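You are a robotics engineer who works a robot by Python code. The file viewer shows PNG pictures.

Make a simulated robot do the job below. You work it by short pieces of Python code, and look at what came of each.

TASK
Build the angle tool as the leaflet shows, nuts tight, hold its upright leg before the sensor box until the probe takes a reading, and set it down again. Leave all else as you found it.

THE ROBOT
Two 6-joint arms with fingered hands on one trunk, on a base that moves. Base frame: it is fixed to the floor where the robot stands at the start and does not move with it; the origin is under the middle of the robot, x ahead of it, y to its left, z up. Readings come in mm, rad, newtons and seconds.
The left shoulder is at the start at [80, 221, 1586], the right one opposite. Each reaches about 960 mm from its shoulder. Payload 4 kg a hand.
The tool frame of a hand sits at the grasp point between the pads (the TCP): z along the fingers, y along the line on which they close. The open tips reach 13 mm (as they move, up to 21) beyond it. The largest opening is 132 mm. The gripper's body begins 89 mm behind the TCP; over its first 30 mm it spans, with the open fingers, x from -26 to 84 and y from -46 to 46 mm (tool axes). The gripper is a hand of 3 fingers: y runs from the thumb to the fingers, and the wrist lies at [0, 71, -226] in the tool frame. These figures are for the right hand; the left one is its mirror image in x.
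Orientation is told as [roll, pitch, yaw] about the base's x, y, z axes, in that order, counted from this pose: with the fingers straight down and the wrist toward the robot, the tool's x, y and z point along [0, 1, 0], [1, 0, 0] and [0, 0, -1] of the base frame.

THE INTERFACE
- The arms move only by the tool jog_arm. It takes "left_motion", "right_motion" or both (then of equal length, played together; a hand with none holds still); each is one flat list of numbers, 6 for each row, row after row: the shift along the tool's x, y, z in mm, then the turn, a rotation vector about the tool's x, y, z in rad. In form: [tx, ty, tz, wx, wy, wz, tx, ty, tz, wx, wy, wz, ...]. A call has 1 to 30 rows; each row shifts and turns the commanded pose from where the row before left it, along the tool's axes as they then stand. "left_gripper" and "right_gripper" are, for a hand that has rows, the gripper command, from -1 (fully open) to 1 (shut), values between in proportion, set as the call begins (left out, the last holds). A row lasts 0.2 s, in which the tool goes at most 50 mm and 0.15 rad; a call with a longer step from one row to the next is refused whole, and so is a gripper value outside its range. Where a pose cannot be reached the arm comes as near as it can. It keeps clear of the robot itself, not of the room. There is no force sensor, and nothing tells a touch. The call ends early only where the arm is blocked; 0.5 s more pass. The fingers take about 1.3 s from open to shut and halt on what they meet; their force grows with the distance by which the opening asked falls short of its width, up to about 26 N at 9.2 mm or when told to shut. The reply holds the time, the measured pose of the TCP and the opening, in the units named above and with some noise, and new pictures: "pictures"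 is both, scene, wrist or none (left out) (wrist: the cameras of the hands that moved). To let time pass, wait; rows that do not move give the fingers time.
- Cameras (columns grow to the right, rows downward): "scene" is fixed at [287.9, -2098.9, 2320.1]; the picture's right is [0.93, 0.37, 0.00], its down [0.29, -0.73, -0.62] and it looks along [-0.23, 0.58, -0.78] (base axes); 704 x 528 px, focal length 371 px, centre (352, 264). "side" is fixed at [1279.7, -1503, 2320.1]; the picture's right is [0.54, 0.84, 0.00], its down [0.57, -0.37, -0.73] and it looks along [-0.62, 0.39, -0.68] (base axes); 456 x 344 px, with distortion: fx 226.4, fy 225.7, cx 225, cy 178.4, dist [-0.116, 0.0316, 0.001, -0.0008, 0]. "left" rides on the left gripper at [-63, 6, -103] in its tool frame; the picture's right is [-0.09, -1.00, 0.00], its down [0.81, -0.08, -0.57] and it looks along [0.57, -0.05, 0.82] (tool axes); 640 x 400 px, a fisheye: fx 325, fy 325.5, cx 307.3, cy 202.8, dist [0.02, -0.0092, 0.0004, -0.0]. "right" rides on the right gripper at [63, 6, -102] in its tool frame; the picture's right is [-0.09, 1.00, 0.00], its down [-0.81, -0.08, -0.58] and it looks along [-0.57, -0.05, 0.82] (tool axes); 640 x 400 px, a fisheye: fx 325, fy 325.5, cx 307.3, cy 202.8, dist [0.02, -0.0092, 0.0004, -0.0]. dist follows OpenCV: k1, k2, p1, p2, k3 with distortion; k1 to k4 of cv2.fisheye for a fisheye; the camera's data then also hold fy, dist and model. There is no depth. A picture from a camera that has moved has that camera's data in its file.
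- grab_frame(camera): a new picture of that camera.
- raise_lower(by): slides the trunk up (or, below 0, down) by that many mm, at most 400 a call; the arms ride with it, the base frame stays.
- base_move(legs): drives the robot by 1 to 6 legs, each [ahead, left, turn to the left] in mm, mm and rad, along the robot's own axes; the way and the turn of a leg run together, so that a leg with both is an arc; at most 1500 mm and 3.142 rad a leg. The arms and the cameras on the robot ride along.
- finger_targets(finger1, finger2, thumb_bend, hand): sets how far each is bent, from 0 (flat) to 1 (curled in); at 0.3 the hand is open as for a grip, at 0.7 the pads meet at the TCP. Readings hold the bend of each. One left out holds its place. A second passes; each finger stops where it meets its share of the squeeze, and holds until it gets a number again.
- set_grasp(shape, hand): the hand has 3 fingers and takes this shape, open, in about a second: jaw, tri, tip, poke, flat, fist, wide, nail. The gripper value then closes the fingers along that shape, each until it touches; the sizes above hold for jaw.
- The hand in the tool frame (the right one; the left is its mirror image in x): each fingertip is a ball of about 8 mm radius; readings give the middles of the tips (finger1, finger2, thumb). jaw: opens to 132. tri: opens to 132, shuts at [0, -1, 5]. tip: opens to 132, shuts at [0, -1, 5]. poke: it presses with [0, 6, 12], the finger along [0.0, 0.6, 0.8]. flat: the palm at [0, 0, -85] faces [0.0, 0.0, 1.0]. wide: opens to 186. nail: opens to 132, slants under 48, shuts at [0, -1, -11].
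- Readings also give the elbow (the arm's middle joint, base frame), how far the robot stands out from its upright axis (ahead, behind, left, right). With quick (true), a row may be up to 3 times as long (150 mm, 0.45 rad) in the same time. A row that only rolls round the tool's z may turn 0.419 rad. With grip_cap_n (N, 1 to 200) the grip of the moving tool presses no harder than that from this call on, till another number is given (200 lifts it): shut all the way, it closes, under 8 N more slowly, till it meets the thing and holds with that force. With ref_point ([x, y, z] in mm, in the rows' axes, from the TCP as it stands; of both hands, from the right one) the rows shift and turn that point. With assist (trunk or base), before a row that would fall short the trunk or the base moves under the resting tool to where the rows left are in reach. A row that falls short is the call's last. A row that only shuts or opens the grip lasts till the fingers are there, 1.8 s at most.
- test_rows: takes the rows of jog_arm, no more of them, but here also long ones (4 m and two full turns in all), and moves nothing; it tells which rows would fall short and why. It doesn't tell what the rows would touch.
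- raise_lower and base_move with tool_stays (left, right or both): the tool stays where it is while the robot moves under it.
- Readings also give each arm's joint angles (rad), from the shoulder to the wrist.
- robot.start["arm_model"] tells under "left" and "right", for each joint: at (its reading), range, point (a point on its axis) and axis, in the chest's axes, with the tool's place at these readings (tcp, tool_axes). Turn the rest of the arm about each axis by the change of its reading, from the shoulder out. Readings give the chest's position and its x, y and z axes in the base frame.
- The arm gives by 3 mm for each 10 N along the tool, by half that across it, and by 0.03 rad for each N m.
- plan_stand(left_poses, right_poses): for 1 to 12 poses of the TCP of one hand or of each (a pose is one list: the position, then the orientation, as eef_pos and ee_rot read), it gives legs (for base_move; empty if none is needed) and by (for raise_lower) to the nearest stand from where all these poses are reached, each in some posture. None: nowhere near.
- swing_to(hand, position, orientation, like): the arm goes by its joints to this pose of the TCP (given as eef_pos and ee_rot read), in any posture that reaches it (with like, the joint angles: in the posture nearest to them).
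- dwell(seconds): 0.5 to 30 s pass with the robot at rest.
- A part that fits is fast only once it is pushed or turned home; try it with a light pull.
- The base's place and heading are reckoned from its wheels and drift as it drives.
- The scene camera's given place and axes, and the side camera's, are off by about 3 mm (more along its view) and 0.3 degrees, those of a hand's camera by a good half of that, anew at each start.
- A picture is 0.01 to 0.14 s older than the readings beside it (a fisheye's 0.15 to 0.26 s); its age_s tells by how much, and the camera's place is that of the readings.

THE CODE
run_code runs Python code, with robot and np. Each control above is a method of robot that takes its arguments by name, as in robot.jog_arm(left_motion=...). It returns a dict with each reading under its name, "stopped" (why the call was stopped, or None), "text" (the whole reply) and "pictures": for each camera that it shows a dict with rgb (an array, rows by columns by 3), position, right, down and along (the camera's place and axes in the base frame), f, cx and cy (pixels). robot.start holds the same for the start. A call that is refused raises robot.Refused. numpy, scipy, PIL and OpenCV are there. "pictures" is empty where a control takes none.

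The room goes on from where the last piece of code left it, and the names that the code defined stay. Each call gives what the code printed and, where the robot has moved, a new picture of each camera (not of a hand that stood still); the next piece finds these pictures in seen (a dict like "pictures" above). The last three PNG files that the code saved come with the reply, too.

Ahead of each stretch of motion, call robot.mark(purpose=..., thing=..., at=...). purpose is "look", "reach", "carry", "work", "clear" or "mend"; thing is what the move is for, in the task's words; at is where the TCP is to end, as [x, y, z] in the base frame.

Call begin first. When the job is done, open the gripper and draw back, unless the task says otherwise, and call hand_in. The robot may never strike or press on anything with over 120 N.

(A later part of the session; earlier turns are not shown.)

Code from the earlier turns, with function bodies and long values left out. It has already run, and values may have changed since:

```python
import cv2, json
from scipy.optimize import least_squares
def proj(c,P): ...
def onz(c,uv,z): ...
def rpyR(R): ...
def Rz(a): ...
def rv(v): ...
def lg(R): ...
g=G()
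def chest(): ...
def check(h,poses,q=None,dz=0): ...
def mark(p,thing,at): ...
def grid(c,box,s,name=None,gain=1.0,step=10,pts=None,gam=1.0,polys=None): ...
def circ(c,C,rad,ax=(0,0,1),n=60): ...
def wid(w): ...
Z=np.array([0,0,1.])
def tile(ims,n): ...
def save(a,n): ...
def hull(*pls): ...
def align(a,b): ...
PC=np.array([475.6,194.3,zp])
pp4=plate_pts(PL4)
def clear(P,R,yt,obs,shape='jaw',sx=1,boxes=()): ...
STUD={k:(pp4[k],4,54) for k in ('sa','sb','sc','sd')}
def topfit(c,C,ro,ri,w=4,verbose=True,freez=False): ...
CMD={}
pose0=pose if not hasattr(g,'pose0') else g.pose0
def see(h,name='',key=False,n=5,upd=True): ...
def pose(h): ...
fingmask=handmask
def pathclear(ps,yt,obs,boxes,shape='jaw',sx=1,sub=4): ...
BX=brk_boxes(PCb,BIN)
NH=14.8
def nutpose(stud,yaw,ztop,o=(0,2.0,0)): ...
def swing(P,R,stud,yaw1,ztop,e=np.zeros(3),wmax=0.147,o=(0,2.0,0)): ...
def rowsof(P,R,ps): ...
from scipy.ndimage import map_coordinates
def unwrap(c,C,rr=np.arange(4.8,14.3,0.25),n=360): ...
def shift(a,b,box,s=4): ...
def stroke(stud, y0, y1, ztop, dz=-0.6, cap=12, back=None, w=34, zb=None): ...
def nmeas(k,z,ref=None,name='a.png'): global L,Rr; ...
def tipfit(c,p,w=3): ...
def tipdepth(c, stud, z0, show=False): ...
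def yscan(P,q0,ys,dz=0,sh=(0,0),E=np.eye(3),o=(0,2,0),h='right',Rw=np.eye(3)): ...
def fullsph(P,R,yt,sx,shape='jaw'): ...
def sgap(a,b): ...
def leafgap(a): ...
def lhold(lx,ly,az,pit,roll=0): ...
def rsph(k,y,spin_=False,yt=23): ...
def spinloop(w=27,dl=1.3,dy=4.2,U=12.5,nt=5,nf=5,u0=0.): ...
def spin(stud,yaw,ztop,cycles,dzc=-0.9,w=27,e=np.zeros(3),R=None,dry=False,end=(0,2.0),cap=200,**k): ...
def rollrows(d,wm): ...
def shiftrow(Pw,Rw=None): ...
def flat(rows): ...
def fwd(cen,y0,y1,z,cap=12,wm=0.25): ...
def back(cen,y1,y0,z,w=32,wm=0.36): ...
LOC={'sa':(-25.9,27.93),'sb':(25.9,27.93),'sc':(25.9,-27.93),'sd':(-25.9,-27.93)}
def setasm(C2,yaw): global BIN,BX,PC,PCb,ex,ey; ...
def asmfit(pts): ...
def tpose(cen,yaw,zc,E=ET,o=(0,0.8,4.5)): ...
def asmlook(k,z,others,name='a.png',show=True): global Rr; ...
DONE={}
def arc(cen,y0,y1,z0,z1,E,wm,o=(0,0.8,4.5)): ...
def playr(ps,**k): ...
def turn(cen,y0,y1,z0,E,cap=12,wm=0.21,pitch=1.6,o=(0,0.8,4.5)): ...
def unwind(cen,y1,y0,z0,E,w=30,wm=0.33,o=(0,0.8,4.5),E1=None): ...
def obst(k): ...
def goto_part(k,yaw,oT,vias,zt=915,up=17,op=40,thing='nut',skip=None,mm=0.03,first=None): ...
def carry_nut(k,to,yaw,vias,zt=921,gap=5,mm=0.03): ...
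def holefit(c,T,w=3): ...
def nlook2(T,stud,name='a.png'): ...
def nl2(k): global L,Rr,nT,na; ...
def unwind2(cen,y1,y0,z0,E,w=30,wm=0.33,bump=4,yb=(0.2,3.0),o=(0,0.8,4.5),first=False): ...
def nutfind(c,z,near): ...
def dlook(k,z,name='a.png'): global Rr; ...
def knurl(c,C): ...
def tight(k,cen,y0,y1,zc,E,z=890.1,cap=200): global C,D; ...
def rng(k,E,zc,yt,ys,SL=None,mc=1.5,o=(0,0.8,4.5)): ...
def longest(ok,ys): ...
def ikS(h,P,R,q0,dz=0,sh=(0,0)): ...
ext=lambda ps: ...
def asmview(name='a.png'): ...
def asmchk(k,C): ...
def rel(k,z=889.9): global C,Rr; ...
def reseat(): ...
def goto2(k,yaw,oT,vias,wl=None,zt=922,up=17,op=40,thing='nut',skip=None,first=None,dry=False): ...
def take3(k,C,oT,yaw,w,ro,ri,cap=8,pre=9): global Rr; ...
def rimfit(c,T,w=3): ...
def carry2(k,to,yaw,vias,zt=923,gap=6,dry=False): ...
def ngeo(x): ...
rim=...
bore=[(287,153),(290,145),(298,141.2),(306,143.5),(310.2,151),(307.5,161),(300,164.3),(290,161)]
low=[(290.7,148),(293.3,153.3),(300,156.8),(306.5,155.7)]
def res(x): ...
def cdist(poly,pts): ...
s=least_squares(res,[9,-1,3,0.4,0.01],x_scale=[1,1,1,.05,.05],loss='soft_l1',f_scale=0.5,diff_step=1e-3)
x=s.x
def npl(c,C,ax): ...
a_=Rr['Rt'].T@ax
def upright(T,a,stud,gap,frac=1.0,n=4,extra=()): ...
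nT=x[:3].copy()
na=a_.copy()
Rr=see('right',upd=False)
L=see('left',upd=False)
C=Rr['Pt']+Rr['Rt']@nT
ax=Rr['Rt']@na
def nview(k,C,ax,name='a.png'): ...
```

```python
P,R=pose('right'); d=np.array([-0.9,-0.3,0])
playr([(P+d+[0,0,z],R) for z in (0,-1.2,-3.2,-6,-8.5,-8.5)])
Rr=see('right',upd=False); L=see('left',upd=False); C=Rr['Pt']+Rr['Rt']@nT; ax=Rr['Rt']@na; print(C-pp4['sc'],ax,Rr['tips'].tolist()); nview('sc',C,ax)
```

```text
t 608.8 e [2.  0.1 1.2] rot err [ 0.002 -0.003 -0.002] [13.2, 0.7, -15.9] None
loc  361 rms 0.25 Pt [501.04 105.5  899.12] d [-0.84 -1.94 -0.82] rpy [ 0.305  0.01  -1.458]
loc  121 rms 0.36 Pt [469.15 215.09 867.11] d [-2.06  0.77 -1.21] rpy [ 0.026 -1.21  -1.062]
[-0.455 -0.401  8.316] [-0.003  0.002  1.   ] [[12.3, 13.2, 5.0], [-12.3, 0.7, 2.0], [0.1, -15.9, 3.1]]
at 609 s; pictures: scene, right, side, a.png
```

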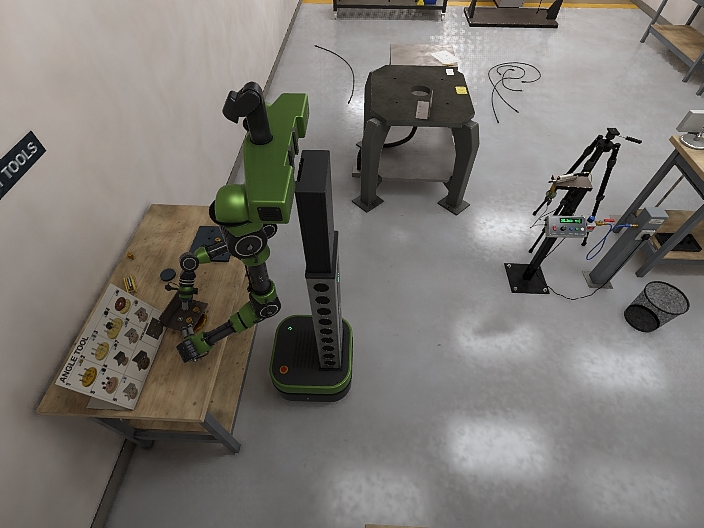

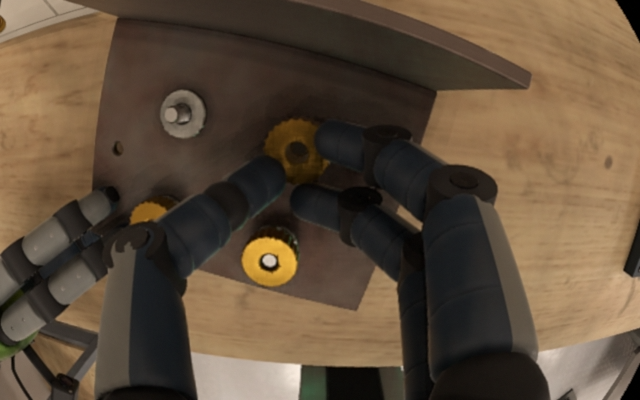

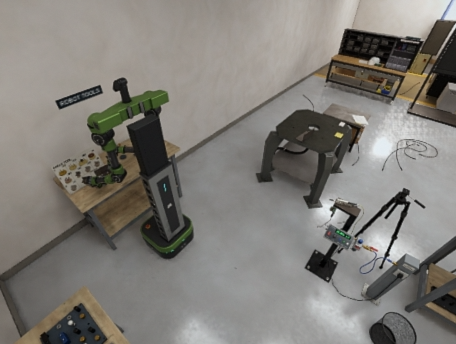

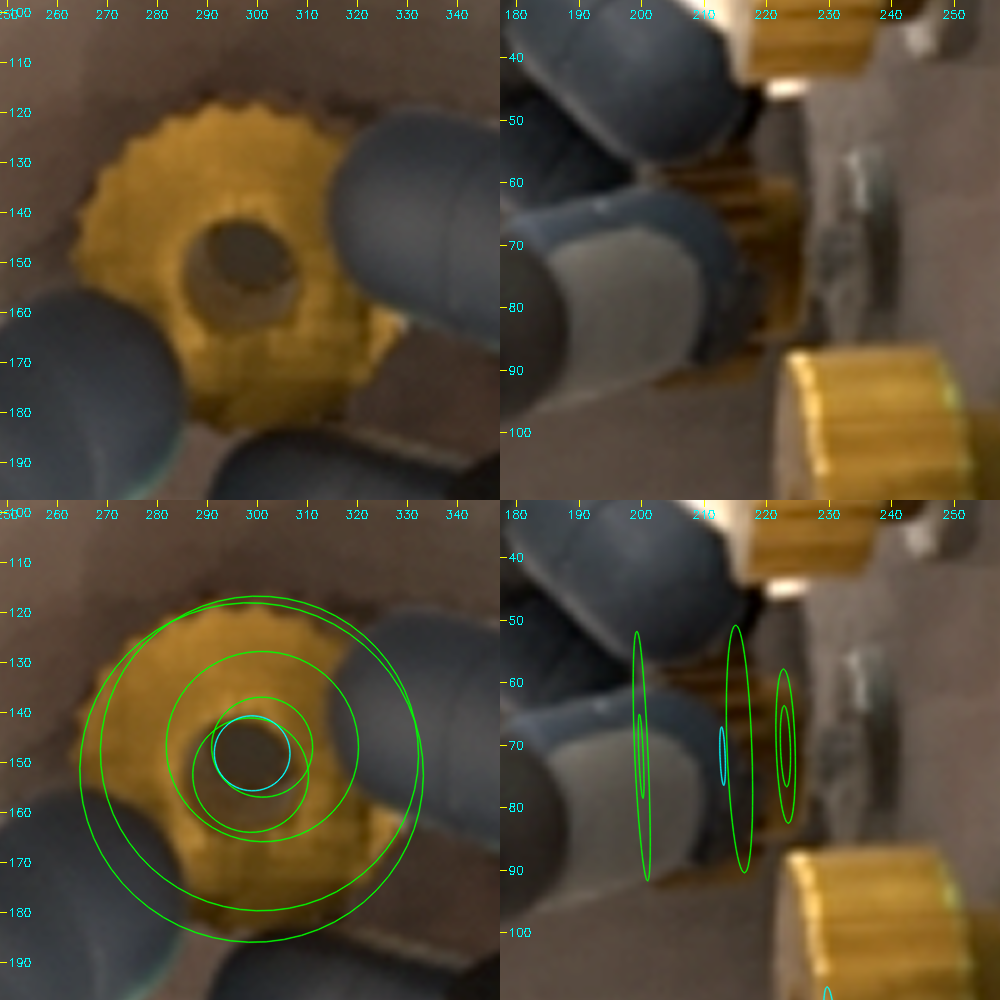

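```python
P,R=pose('right'); C0=P+R@nT; mark('work','nut',P+[0,0,-3])
ps=[(P+[0,0,-2.2],R)]; dy=-0.74; u=np.r_[0.6,np.ones(3),0.6]
for s in np.cumsum(u)/u.sum():
    Rn=Rz(dy*s)@R; ps.append((C0+[0,0,-2.4-0.4*s]-Rn@nT,Rn))
print(check('right',ps),pathclear([(P,R)]+ps,14,obst('sc'),BX))
playr(ps)
Rr=see('right',upd=False); L=see('left',upd=False); C=Rr['Pt']+Rr['Rt']@nT; ax=Rr['Rt']@na; print(C-pp4['sc'],ax,Rr['tips'].tolist()); nview('sc',C,ax)
print('hand yaw',rpyR(Rr['Rt']))
for al,be in ((-0.1,0.33),(-0.1,0.25),(-0.08,0.15)):
    E=rv([al,0,0])@rv([0,be,0]); ys=np.arange(-2.5,-0.6,0.05)
    for zc in (888.5,886):
        a=yscan(np.r_[pp4['sc'][:2],zc],[-0.8,0.5,0,0.9,0.4,-1.3,1.4],ys[::-1],0,E=E,o=(0,0.8,4.5))[::-1]
        print(al,be,zc,[tuple(map(float,longest([d>1.5 and m>0.04 for (d,_),(y,m,q) in zip(rng('sc',E,zc,yt,ys),a)],ys))) for yt in (16.5,22)])
```

```text
{'margin': np.float64(0.08), 'err': np.float64(0.0), 'dq': np.float64(0.29), 'q': array([-0.78,  0.21,  0.  ,  1.36, -0.15, -0.82,  2.92])} [(5.1, 'flat'), (4.8, 'flat'), (4.7, 'flat'), (4.6, 'flat'), (4.5, 'flat'), (4.5, 'flat')]
  t 610.6 e [-1.9  1.6  0.8] rot err [ 0.001 -0.002 -0.003] [9.4, 0.7, -10.8] None
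loc  328 rms 0.29 Pt [498.73 115.59 895.98] d [-0.29 -0.2  -0.72] rpy [ 0.303  0.009 -2.193]
loc  103 rms 0.35 Pt [466.95 217.03 866.14] d [ 0.56  0.87 -0.31] rpy [ 0.027 -1.208 -1.062]
[-3.916  2.719  5.15 ] [0.002 0.003 1.   ] [[12.2, 9.4, 5.5], [-12.3, 0.7, 2.0], [0.0, -10.8, 1.0]]
hand yaw [ 0.303  0.01  -2.193]
-0.1 0.33 888.5 [(1.3, -2.2, -0.9), (1.2, -2.2, -1.0)]
-0.1 0.33 886 [(0.0, 0.0, 0.0), (0.0, 0.0, 0.0)]
-0.1 0.25 888.5 [(1.25, -2.25, -1.0), (1.2, -2.25, -1.05)]
-0.1 0.25 886 [(1.25, -2.25, -1.0), (1.15, -2.25, -1.1)]
-0.08 0.15 888.5 [(1.15, -2.3, -1.15), (1.1, -2.3, -1.2)]
-0.08 0.15 886 [(1.15, -2.3, -1.15), (1.1, -2.3, -1.2)]
at 611 s; pictures: scene, right, side, a.png
```

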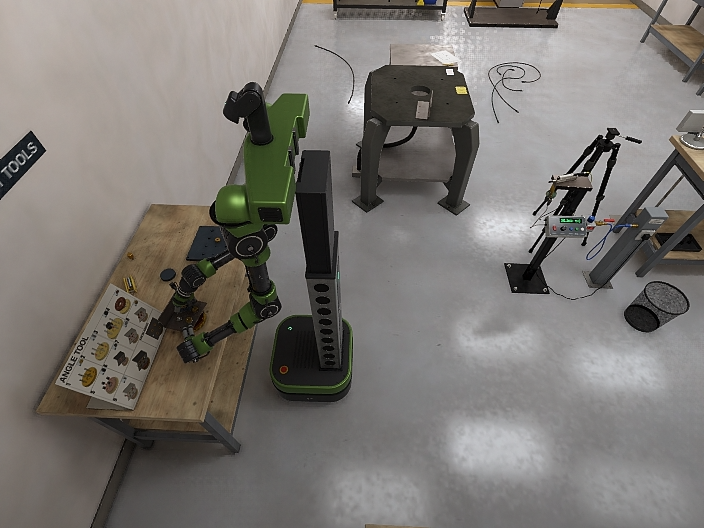

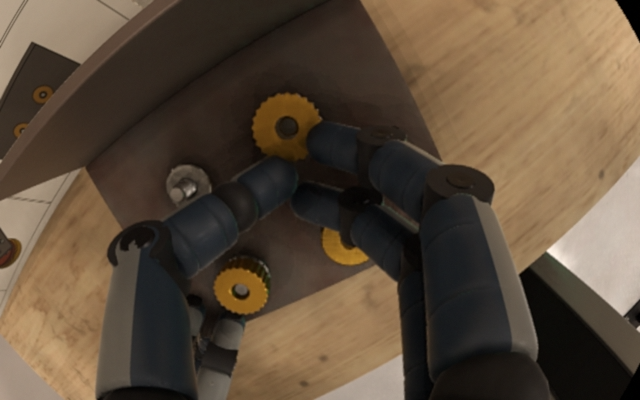

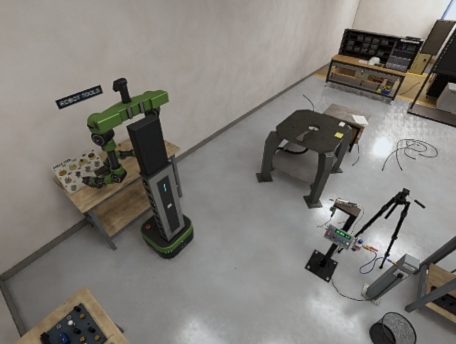

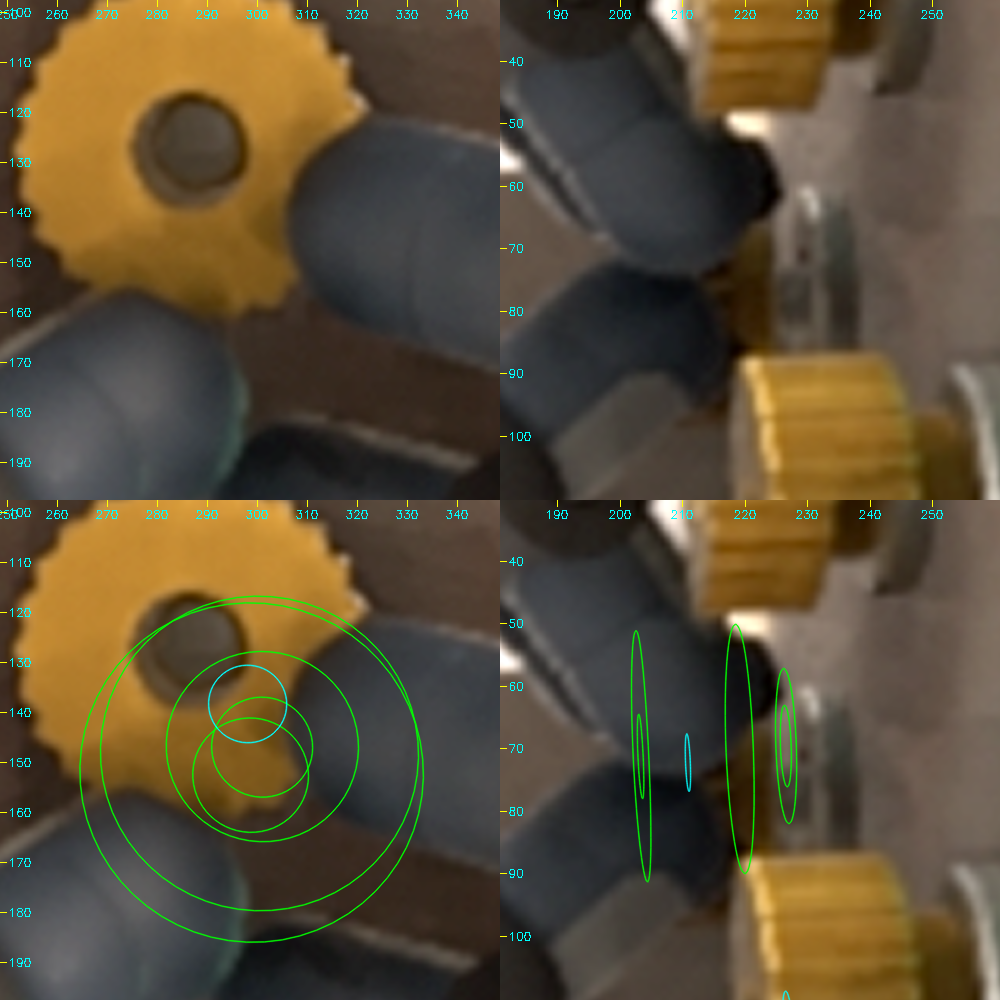

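```python
Cc=topfit(Rr,onz(Rr,(286.5,127.5),894.4),12.6,4.3,w=4); Ca=topfit(Rr,onz(Rr,(241,291),889.9),12.6,4.3,w=4); Cb=tipfit(Rr,onz(Rr,(176,194),888.08),w=3)
setasm(*asmfit({'sc':Cc,'sa':Ca,'sb':Cb})); cen=pp4['sc'].copy(); print(Rr['Rt'].T@(Cc-Rr['Pt']),knurl(Rr,Cc))
E1=rv([-0.08,0,0])@rv([0,0.25,0]); ys=np.arange(-2.5,-0.6,0.025); zc=888.6
a=yscan(np.r_[cen[:2],zc],[-0.8,0.5,0,0.9,0.4,-1.3,1.4],ys[::-1],0,E=E1,o=(0,0.8,4.5))[::-1]
print([tuple(map(float,longest([d>2.5 and m>0.04 for (d,_),(y,m,q) in zip(rng('sc',E1,zc,yt,ys),a)],ys))) for yt in (16.5,22)])
p,r=tpose(cen,-1.1,zc,E1); print([(p+r@np.array(t)).round(1) for t in ((12,16,4.8),(-12,16,4.8),(0,-18,3.8))])
P,R=pose('right'); y1=-2.19; ps=[(P+[0,0,0.5],R),(P+[0,0,1],R)]
p0,r0=tpose(cen,y1,zc+1,E1)
for s,y in ((0.35,-2.17),(0.75,-2.05),(1,-1.8),(1,-1.5),(1,-1.25),(1,-1.13)):
    p,r=tpose(cen,y,zc+(1 if y<-1.3 else 0.3),E1); ps.append((p+(1-s)*(P-p0),r@rv((1-s)*lg(r0.T@R))))
ob={**obst('sc'),'nut':(Cc,12.85,10)}; print(check('right',ps),pathclear(ps[1:],24,ob,BX))
```

```text
edgefit [517.1  107.67] rms 0.21
edgefit [477.31 173.16] rms 0.16
asm [497.27 140.42 -20.26] res [-0.1  0.2  0.2 -0.2 -0.1 -0. ]
[18.168 -4.249  7.381] (0.047963160706674, 7.527961852398308, np.float64(-2.1926657658189894))
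[(1.25, -2.28, -1.03), (1.2, -2.28, -1.08)]
[array([534.2,  99.8, 892.5]), array([513.7,  88.9, 886.6]), array([508.3, 124.5, 887.8])]
{'margin': np.float64(0.09), 'err': np.float64(0.0), 'dq': np.float64(0.38), 'q': array([-0.56,  0.29,  0.  ,  1.26,  0.62, -1.3 ,  1.5 ])} [(1.5, 'sd'), (3.5, 'nut'), (4.2, 'nut'), (4.6, 'nut'), (4.6, 'nut'), (3.4, 'leg')]
at 611 s; pictures: none, as the robot has not moved
```

```python
ps=[(P+[0,0,1.5],R),(P+[0,0,3],R)]
for s,y in ((0.35,-2.17),(0.75,-2.05),(1,-1.9),(1,-1.8)):
    p,r=tpose(cen,y,zc+2,E1); ps.append((p+(1-s)*(P-p0),r@rv((1-s)*lg(r0.T@R))))
print(pathclear(ps[1:],26,ob,BX))
mark('reach','nut',tpose(cen,-1.1,zc,E1)[0])
playr(ps,right_gripper=wid(36))
a0=(pose0('right'),pose0('left'))
g.r=robot.base_move(legs=[[0,150,0]],tool_stays='both'); CMD.clear(); print(g.r['stopped'],g.r['robot x, y, heading'],g.r['time'],g.r['right_joint angles'],g.r['left_joint angles'],chest()[0])
print(pose0('right')[0]-a0[0][0],pose0('left')[0]-a0[1][0])
Rr=see('right'); L=see('left',upd=False); C=nutfind(Rr,894.4,pp4['sc']); setasm(*asmchk('sc',C)); asmview(); print(L['tips'].tolist())
```

```text
[(2.2, 'sd'), (5.4, 'nut'), (6.2, 'nut'), (6.5, 'flat')]
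  t 612.5 e [ 2.   0.2 -0.5] rot err [ 0.006 -0.003  0.002] [27.6, 27.2, -28.2] None
None [-253.9, -1416.3, -2.857] 616.6 [-0.365, 0.035, 0.0, 1.599, 0.435, -1.126, 1.972] [0.024, -0.188, 0.0, 1.52, 0.496, -1.108, -1.237] [   1.874  146.443 1506.7  ]
[-2.156 -1.696 -0.604] [-1.414 -1.904  0.905]
loc  418 rms 0.24 Pt [516.47 106.83 893.51] d [ 0.78 -1.59 -1.17] rpy [ 0.253 -0.079 -1.791]
loc  96 rms 0.32 Pt [468.09 214.3  867.5 ] d [0.03 1.04 0.29] rpy [ 0.02  -1.21  -1.056]
asm [496.52 139.52 -23.02] res [ 0.6  0.3  0.3 -0.4 -0.9  0.1]
[[-11.9, 11.0, 4.8], [12.2, 10.8, 5.7], [0.1, -12.4, 4.3]]
at 617 s; pictures: scene, right, side, a.png
```

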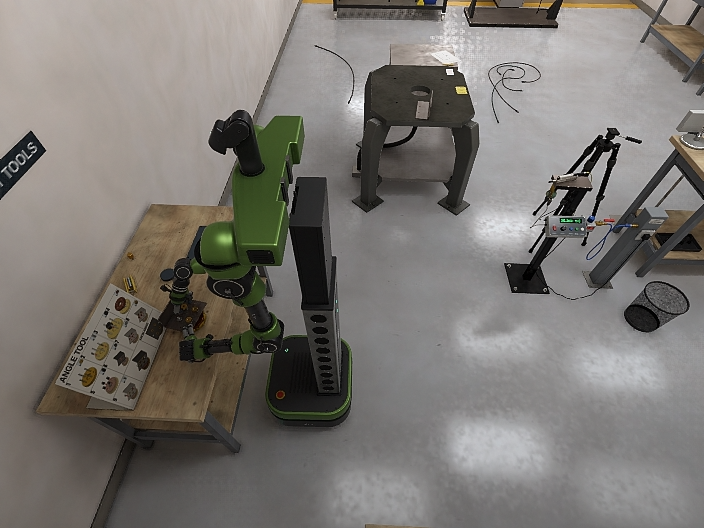

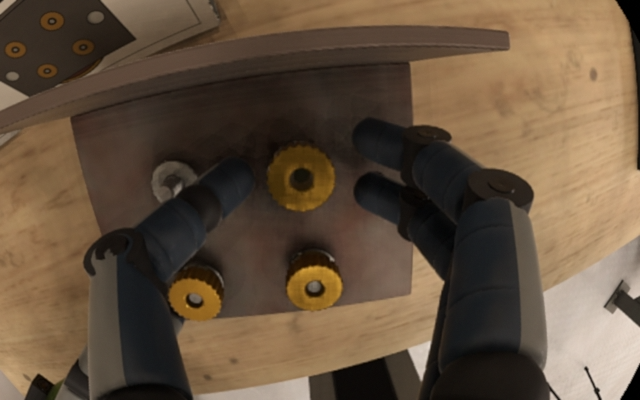

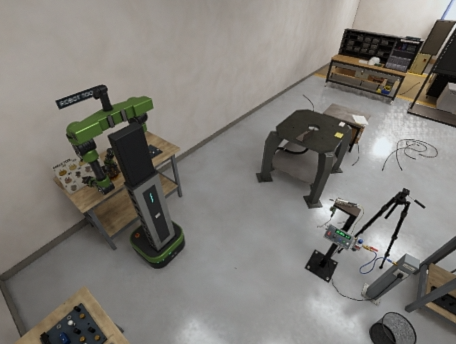

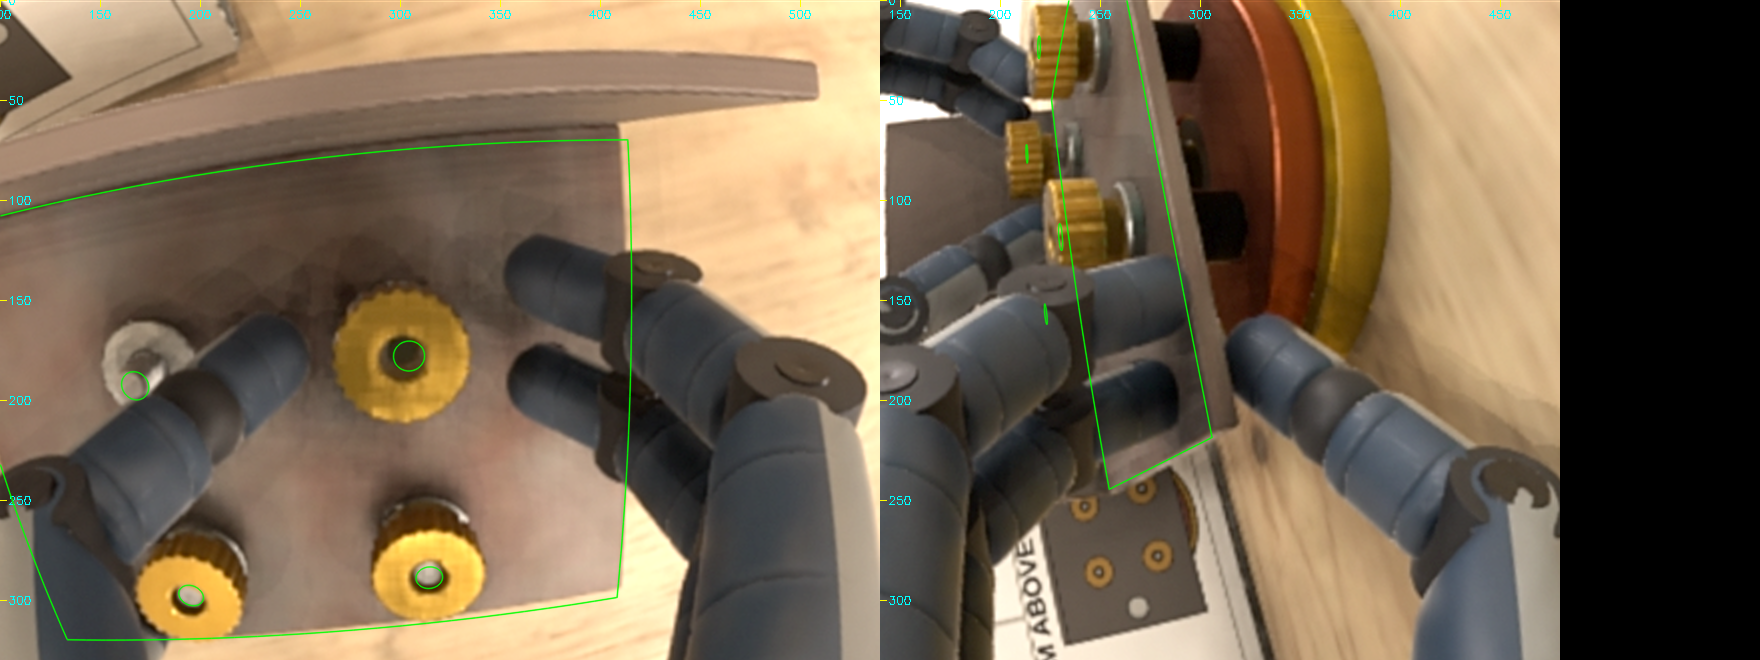

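```python
def asmchk(k,C,verbose=True):
    pts={k:C}; hm=fingmask(Rr,grow=3); d=C-pp4[k]
    for j in LOC:
        if j==k: continue
        p=np.r_[pp4[j][:2]+d[:2]*0.7,DONE.get(j,888.08)]; u=circ(Rr,p,11 if j in DONE else 3,n=12)
        if u.min()<3 or u[:,0].max()>636 or u[:,1].max()>396 or hm[u[:,1].astype(int),u[:,0].astype(int)].mean()>0.2: continue
        try: q=nutfind(Rr,DONE[j],p) if j in DONE else tipfit(Rr,p,w=4)
        except Exception: continue
        if np.linalg.norm(q[:2]-p[:2])<4.5: pts[j]=q
    if len(pts)==1: return PC[:2]+d[:2],g.ay
    s=least_squares(lambda x:np.concatenate([x[:2]+Rz(x[2]/100)[:2,:2]@LOC[k]-p[:2] for k,p in pts.items()]),[PC[0],PC[1],g.ay*100],loss='soft_l1',f_scale=0.3)
    if verbose: print('   asm',s.x.round(1),list(pts),'res %.1f'%np.abs(s.fun).max())
    return s.x[:2],s.x[2]/100
setasm(*asmchk('sc',C)); setasm(*asmchk('sc',C)); asmview()
def srange(k,E,zc,mc=2.5):
    ys=np.arange(-3.0,-0.6,0.025); a=yscan(np.r_[pp4[k][:2],zc],[-0.4,0.2,0,1.4,0.6,-1.4,1.0],ys[::-1],0,E=E,o=(0,0.8,4.5))[::-1]
    SL=fullsph(*pose0('left'),12,-1); ob=obst(k); ok=[]
    for y,(_,m,q) in zip(ys,a):
        p,r=tpose(pp4[k],y,zc,E); ok.append(m>0.04 and clear(p,r,22,ob,boxes={'leg':BX['leg']})[0]>mc and sgap(SL,fullsph(p,r,22,1))>8)
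    n,lo,hi=longest(ok,ys); return float(hi),float(lo),round(clear(*tpose(pp4[k],-1.8,zc,E),17,{},boxes=BX)[0],1)
for al,be,zc in ((-0.08,0.3,888),(-0.08,0.25,888),(-0.08,0.25,885.3),(-0.06,0.18,884.6),(-0.05,0.12,884)):
    print(al,be,zc,srange('sc',rv([al,0,0])@rv([0,be,0]),zc))
```

```text
asm [496.8 139.3 -23.6] ['sc', 'sd'] res 0.8
   asm [496.8 139.3 -23.6] ['sc', 'sd'] res 0.8
-0.08 0.3 888 (-1.05, -2.5, 3.0)
-0.08 0.25 888 (-1.1, -2.5, 3.6)
-0.08 0.25 885.3 (-1.1, -2.5, 0.9)
-0.06 0.18 884.6 (-1.2, -2.48, 0.8)
-0.05 0.12 884 (-1.3, -2.43, 0.9)
at 617 s; pictures: a.png
```

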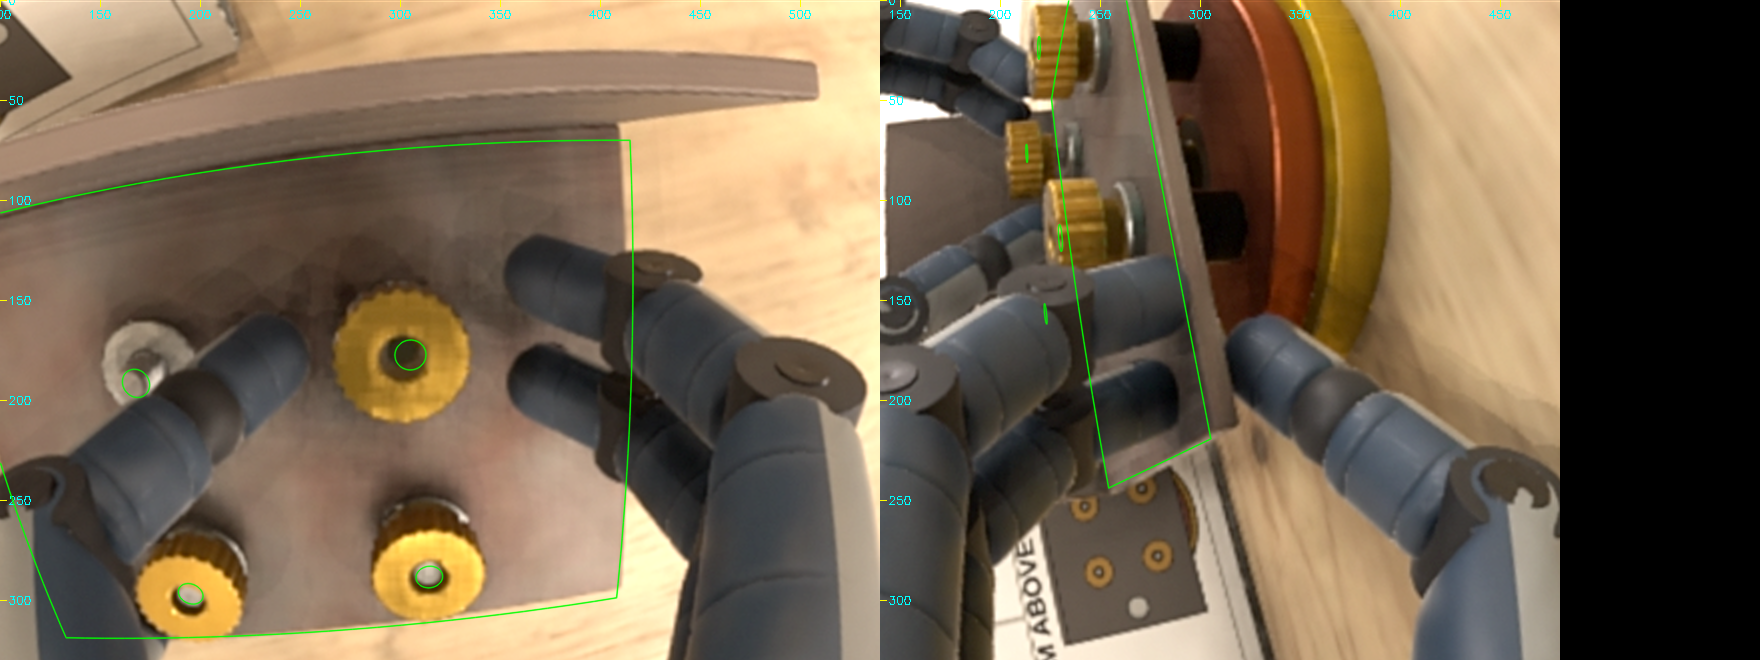

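```python
Ca=topfit(Rr,onz(Rr,(195.5,299.5),889.9),12.6,4.3,w=3); Cd=topfit(Rr,onz(Rr,(314.5,288.5),889.9),12.6,4.3,w=3)
setasm(*asmfit({'sa':Ca,'sd':Cd})); print('nut sc - stud',C-pp4['sc'])
u=proj(Rr,C); v=proj(L,C-[0,0,8])
save(tile([grid(Rr,(u[0]-50,u[1]-55,u[0]+50,u[1]+45),7,None,1.8,gam=0.8,polys=[circ(Rr,C,12.7),circ(Rr,C,4.3),(circ(Rr,pp4['sc'],3),(0,255,255))]),grid(L,(v[0]-30,v[1]-35,v[0]+40,v[1]+35),10,None,1.8,gam=0.8)],2),'b.png'); asmview()
```

```text
edgefit [477.39 173.01] rms 0.15
edgefit [465.87 118.12] rms 0.27
asm [496.98 140.25 -20.68] res [-0.  -0.1  0.   0.1]
nut sc - stud [-1.872 -1.431  6.32 ]
at 617 s; pictures: b.png, a.png
```

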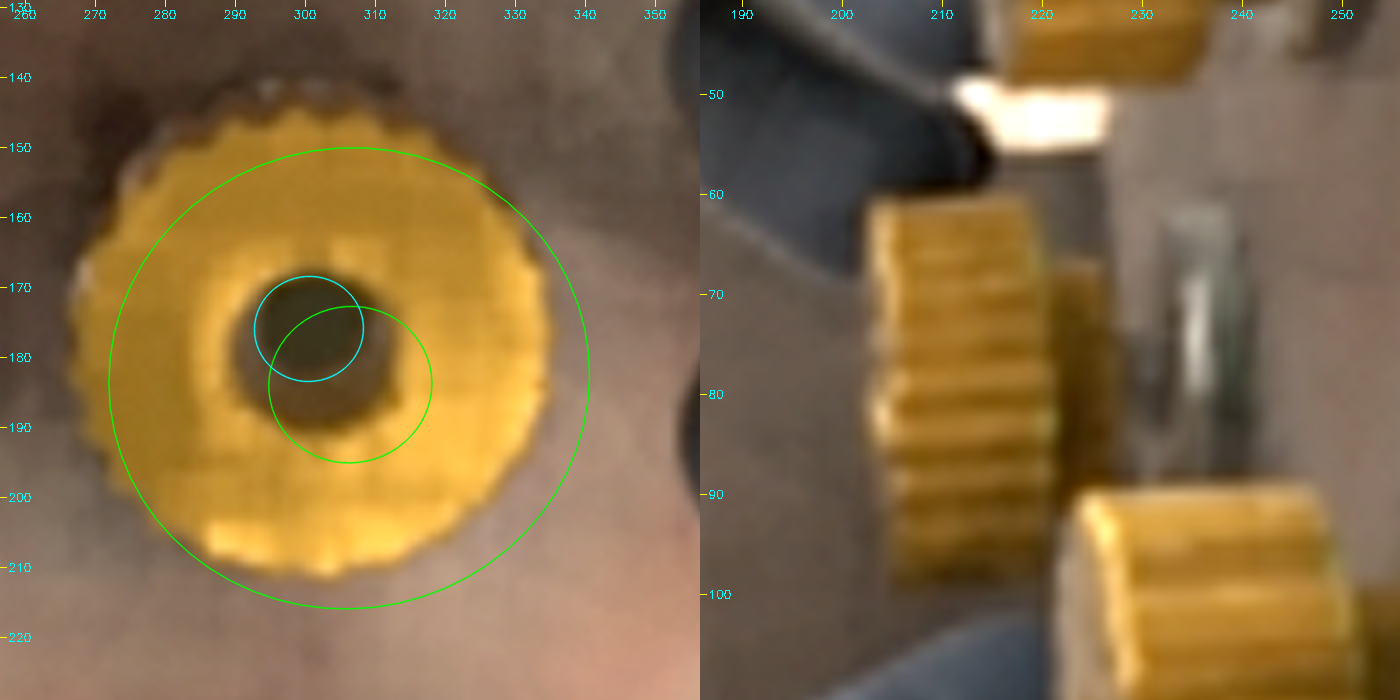

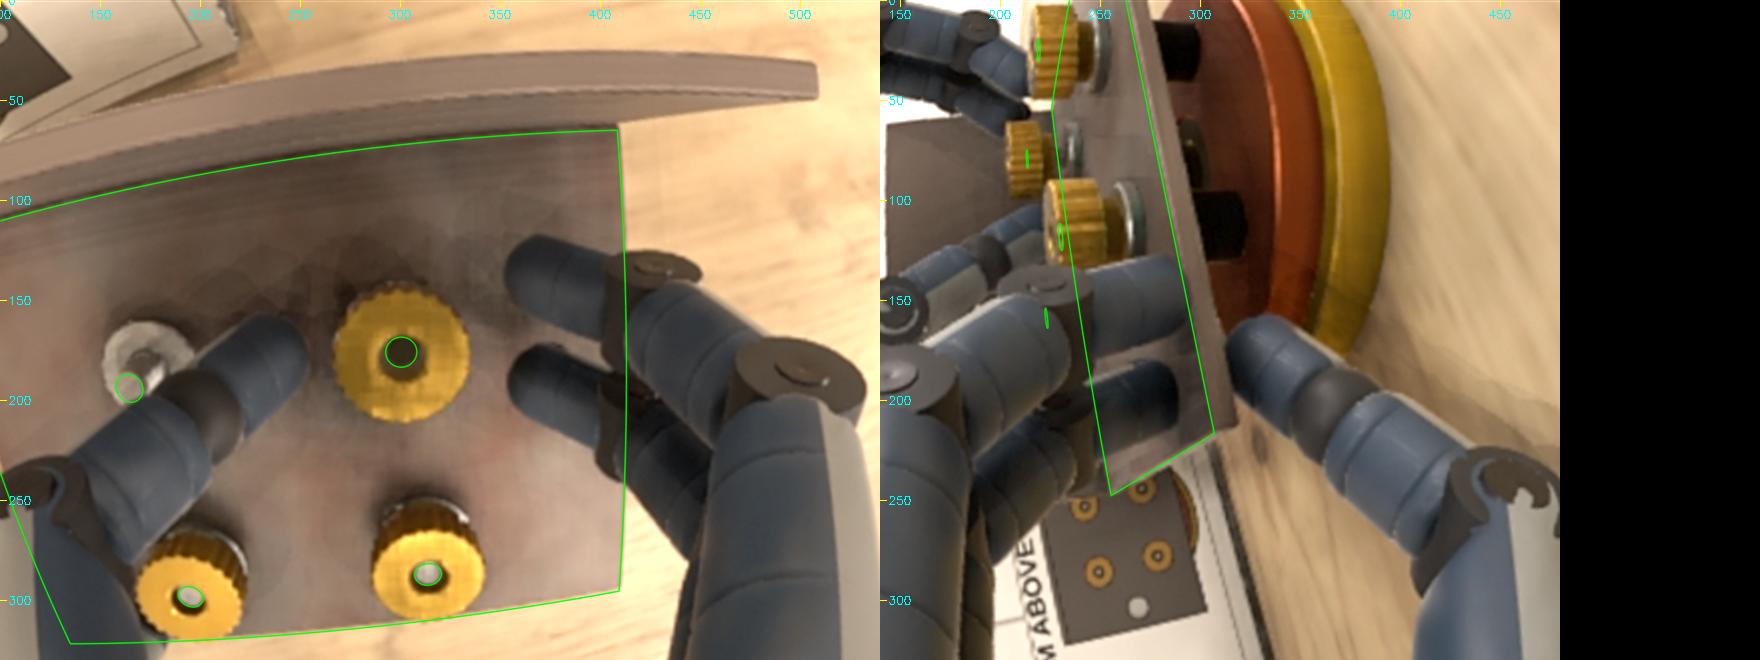

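```python
def nutfind(c,z,near,rad=5):
    im=cv2.GaussianBlur(c['rgb'].astype(np.float32),(0,0),0.7); B=np.clip(im[...,0]-1.3*im[...,2],0,None); u=proj(c,np.r_[near[:2],z]).astype(int)
    sub=B[max(u[1]-30,0):u[1]+30,max(u[0]-30,0):u[0]+30]; B=np.minimum(B,0.7*np.percentile(sub,70))
    a=np.arange(24)*np.pi/12; ring=lambda rs:np.vstack([np.c_[r*np.cos(a),r*np.sin(a),0*a] for r in rs])
    S=np.vstack([ring((5.2,8,11.8)),ring((1.5,3.6)),ring((13.8,))]); W=np.r_[np.ones(72)/72,-0.6*np.ones(48)/48,-0.4*np.ones(24)/24]
    G=np.array([(x,y,0) for x in np.arange(-rad,rad+.1,0.5) for y in np.arange(-rad,rad+.1,0.5)])+np.r_[near[:2],z]
    uv=proj(c,(G[:,None]+S).reshape(-1,3)); v=map_coordinates(B,[uv[:,1],uv[:,0]],order=1).reshape(len(G),-1)
    return topfit(c,G[(v@W).argmax()],12.6,4.3,w=2.5,verbose=False)
C=nutfind(Rr,894.4,pp4['sc']); print(C-pp4['sc']); setasm(*asmchk('sc',C))
def ltop(k,z0):
    # height of the nut's top and of the washer's top in the left camera's side view
    d=L['position']-pp4[k]; d[2]=0; d/=np.linalg.norm(d); l=np.array([-d[1],d[0],0]); im=cv2.GaussianBlur(L['rgb'].astype(np.float32),(0,0),0.5); B=im[...,0]-1.3*im[...,2]
    zs=np.arange(868,902,0.1); out=[]
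    for r in (8,):
        a=np.linspace(-0.7,0.3,9); Pp=pp4[k]*[1,1,0]+r*(np.outer(np.cos(a),d)+np.outer(np.sin(a),l))
        uv=proj(L,(Pp[None]+zs[:,None,None]*Z).reshape(-1,3)); out=map_coordinates(B,[uv[:,1],uv[:,0]],order=1).reshape(len(zs),-1).mean(1)
    return zs,out
def back(k,cen,y1,y0,zc,E,w=29,wm=0.33):
    P,R=pose('right'); ps=arc(cen,y1,y0,zc+0.3,zc+0.3,E,wm); p0=tpose(cen,y1,zc+0.3,E); dP=P-p0[0]; dR=lg(p0[1].T@R); n=len(ps)
    playr([(P+[0,0,0.3],R)]+[(p+max(0,1-(i+1)/min(3,n))*dP,r@rv(max(0,1-(i+1)/min(3,n))*dR)) for i,(p,r) in enumerate(ps)],right_gripper=wid(w))
def stroke(k,top,y0,y1,E,zc,yprev,cap=12):
    global Rr,C
    cen=pp4[k].copy(); back(k,cen,yprev,y0,zc,E)
    Rr=see('right'); C=nutfind(Rr,top,pp4[k]); A=asmchk(k,C,False); d=C-pp4[k]; assert np.hypot(*d[:2])<3.5,('moved',d); setasm(*A); cen=0.5*(pp4[k]+C); k0=knurl(Rr,C); t0=Rr['Rt'].T@(C-Rr['Pt'])
    turn(cen,y0,y1,zc,E,cap=cap,wm=0.24,pitch=1.6)
    Rr=see('right',upd=False); C=nutfind(Rr,top-0.28,pp4[k]); k1=knurl(Rr,C); T=2*np.pi/24; wr=lambda a:(a+T/2)%T-T/2; t1=Rr['Rt'].T@(C-Rr['Pt'])
    tp=Rr['tips']; sl=wr(k1[0]-k0[0]-(k1[2]-k0[2])); print('>> top %.1f hand %.2f slip %.3f amp %.1f %.1f'%(top,k1[2]-k0[2],sl,k0[1],k1[1]),'in tool',t0.round(1),t1.round(1),'asm %.3f'%g.ay,PC[:2].round(1))
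    ok=min(tp[:2,1])>11 and tp[2,1]<-14.5 and np.linalg.norm(Rr['Pt']-CMD['right'][0])<3.5
    return ok,sl
import contextlib,io
def quiet(f,*a,**k):
    b=io.StringIO()
    try:
        with contextlib.redirect_stdout(b): return f(*a,**k)
    finally: print('\n'.join(l for l in b.getvalue().split('\n') if l.startswith('>>') or l.startswith('  t ') or 'STOP' in l))
top=894.4; g.turned=0; E1=rv([-0.08,0,0])@rv([0,0.25,0]); y0,y1,_=srange('sc',E1,888.3); print(y0,y1); yp=-1.79
mark('work','nut',tpose(pp4['sc'],y1,top-6,E1)[0])
for i in range(2):
    ok,sl=quiet(stroke,'sc',top,y0,y1,E1,top-6.1,yp); yp=y1; g.turned+=y0-y1; top-=1.25*(y0-y1)/2/np.pi
    if not ok: break
L=see('left',upd=False); nview('sc',C,Z)
```

```text
[ 0.506 -0.068  6.32 ]
   asm [497.2 140.2 -20.4] ['sc', 'sd'] res 0.3
-1.08 -2.5
  t 618.5 e [ 0.  -0.2  0.2] rot err [ 0.005 -0.001 -0.003] [22.6, 22.4, -24.2] None
  t 621.2 e [-0.9  1.5  0.4] rot err [-0.003  0.003  0.   ] [15.4, 16.1, -17.7] None
>> top 894.4 hand -1.41 slip 0.048 amp 2.9 3.8 in tool [ 1.4  0.1 -1.8] [ 1.2  1.8 -1.7] asm -0.208 [497.3 139.9]
  t 624.1 e [-0.3  1.1  1.8] rot err [0.004 0.001 0.002] [22.1, 22.7, -23.2] None
  t 626.5 e [0.5 1.5 0.4] rot err [ 0.001 -0.002  0.004] [14.3, 14.2, -14.6] None
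>> top 894.1 hand -1.41 slip 0.044 amp 2.7 4.1 in tool [ 1.   1.8 -0.9] [ 1.4  1.7 -1.1] asm -0.209 [497.2 139.8]
loc  93 rms 0.34 Pt [468.27 214.   867.43] d [0.04 0.85 0.12] rpy [ 0.017 -1.211 -1.053]
at 626 s; pictures: scene, right, side, a.png
```

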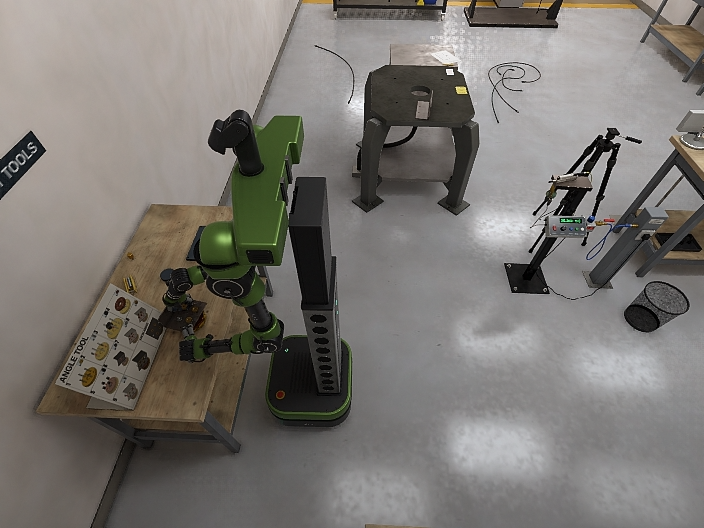

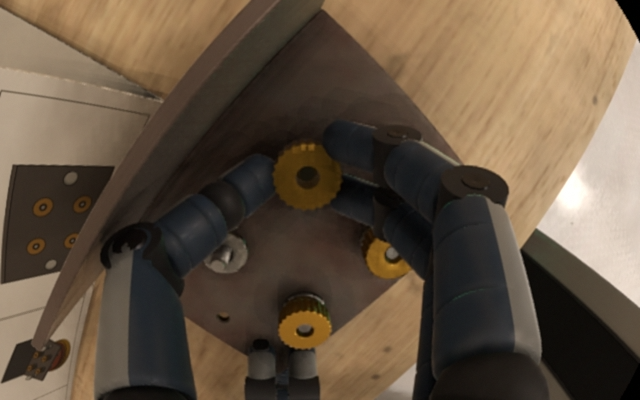

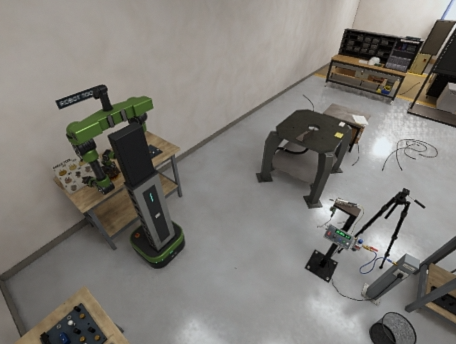

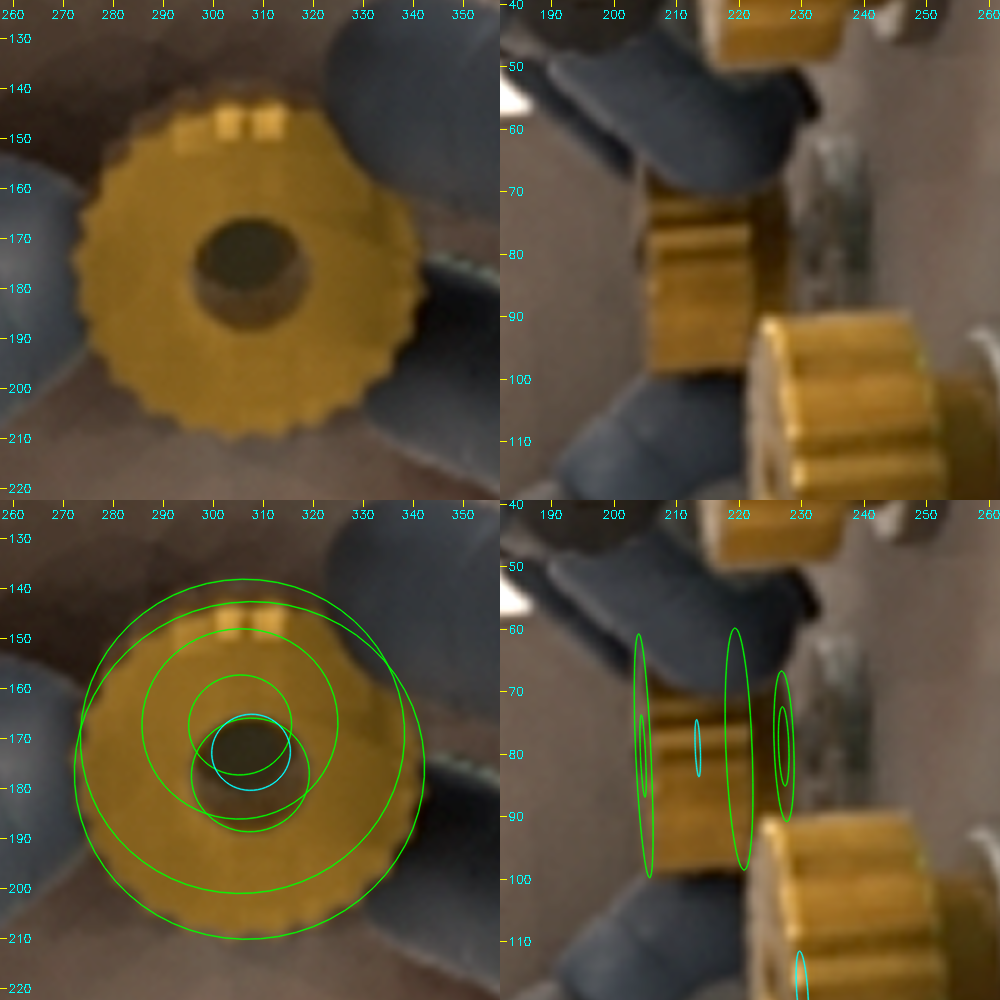

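```python
def run(k,n,E,zmin=885.3,dz=6.1,cap=12):
    global top,yp,ok,sl,y0,y1
    for i in range(n):
        zc=max(top-dz,zmin)
        if i%3==0: y0,y1,_=srange(k,E,zc)
        mark('work','nut',tpose(pp4[k],y1,zc,E)[0])
        ok,sl=quiet(stroke,k,top,y0,y1,E,zc,yp,cap); yp=y1; g.turned+=y0-y1-0.045; top-=1.25*(y0-y1-0.045)/2/np.pi
        if not ok or abs(sl-0.04)>0.075: print('halt',ok,sl); break
run('sc',9,E1)
L=see('left',upd=False); nview('sc',C,Z); print(top,g.turned)
```

```text
t 629.3 e [-1.7  1.2 -0.3] rot err [0.003 0.002 0.005] [21.7, 23.1, -23.3] None
  t 631.6 e [-0.6  2.   1.2] rot err [-0.001  0.001  0.004] [17.0, 16.1, -17.1] None
>> top 893.8 hand -1.41 slip 0.006 amp 2.8 3.8 in tool [ 2.2  2.1 -1.5] [ 2.3  2.1 -0.9] asm -0.211 [497.3 139.7]
  t 634.2 e [-1.8  0.6  1.2] rot err [-0.006  0.     0.006] [21.7, 22.4, -24.0] None
  t 636.5 e [0.2 0.7 1.3] rot err [0.002 0.002 0.002] [14.8, 16.7, -17.7] None
>> top 893.6 hand -1.42 slip 0.109 amp 2.7 3.4 in tool [ 3.1  1.6 -0. ] [ 0.8  2.1 -1.2] asm -0.212 [497.2 139.8]
  t 639.1 e [1.  1.8 0.6] rot err [0.002 0.003 0.007] [22.8, 21.9, -22.7] None
  t 641.3 e [-1.   2.  -0.4] rot err [-0.001  0.003  0.003] [14.9, 16.3, -18.4] None
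>> top 893.3 hand -1.42 slip 0.033 amp 2.8 3.5 in tool [ 0.3  1.7 -1. ] [ 1.9  1.6 -2.1] asm -0.213 [497.2 139.6]
  t 644.2 e [0.3 1.1 1. ] rot err [-0.001  0.     0.002] [22.5, 22.4, -23.3] None
  t 646.3 e [ 0.7  1.3 -0.9] rot err [-0.004  0.007  0.006] [14.3, 15.7, -17.7] None
>> top 893.0 hand -1.41 slip -0.114 amp 2.6 3.5 in tool [ 1.6  0.8 -0.8] [ 1.3  1.8 -2.6] asm -0.212 [497.1 139.7]
halt True -0.11440244572927763
loc  98 rms 0.33 Pt [468.3  214.04 867.38] d [-0.11  0.95  0.1 ] rpy [ 0.016 -1.21  -1.053]
892.7408097182671 8.34
at 646 s; pictures: scene, side, a.png
```

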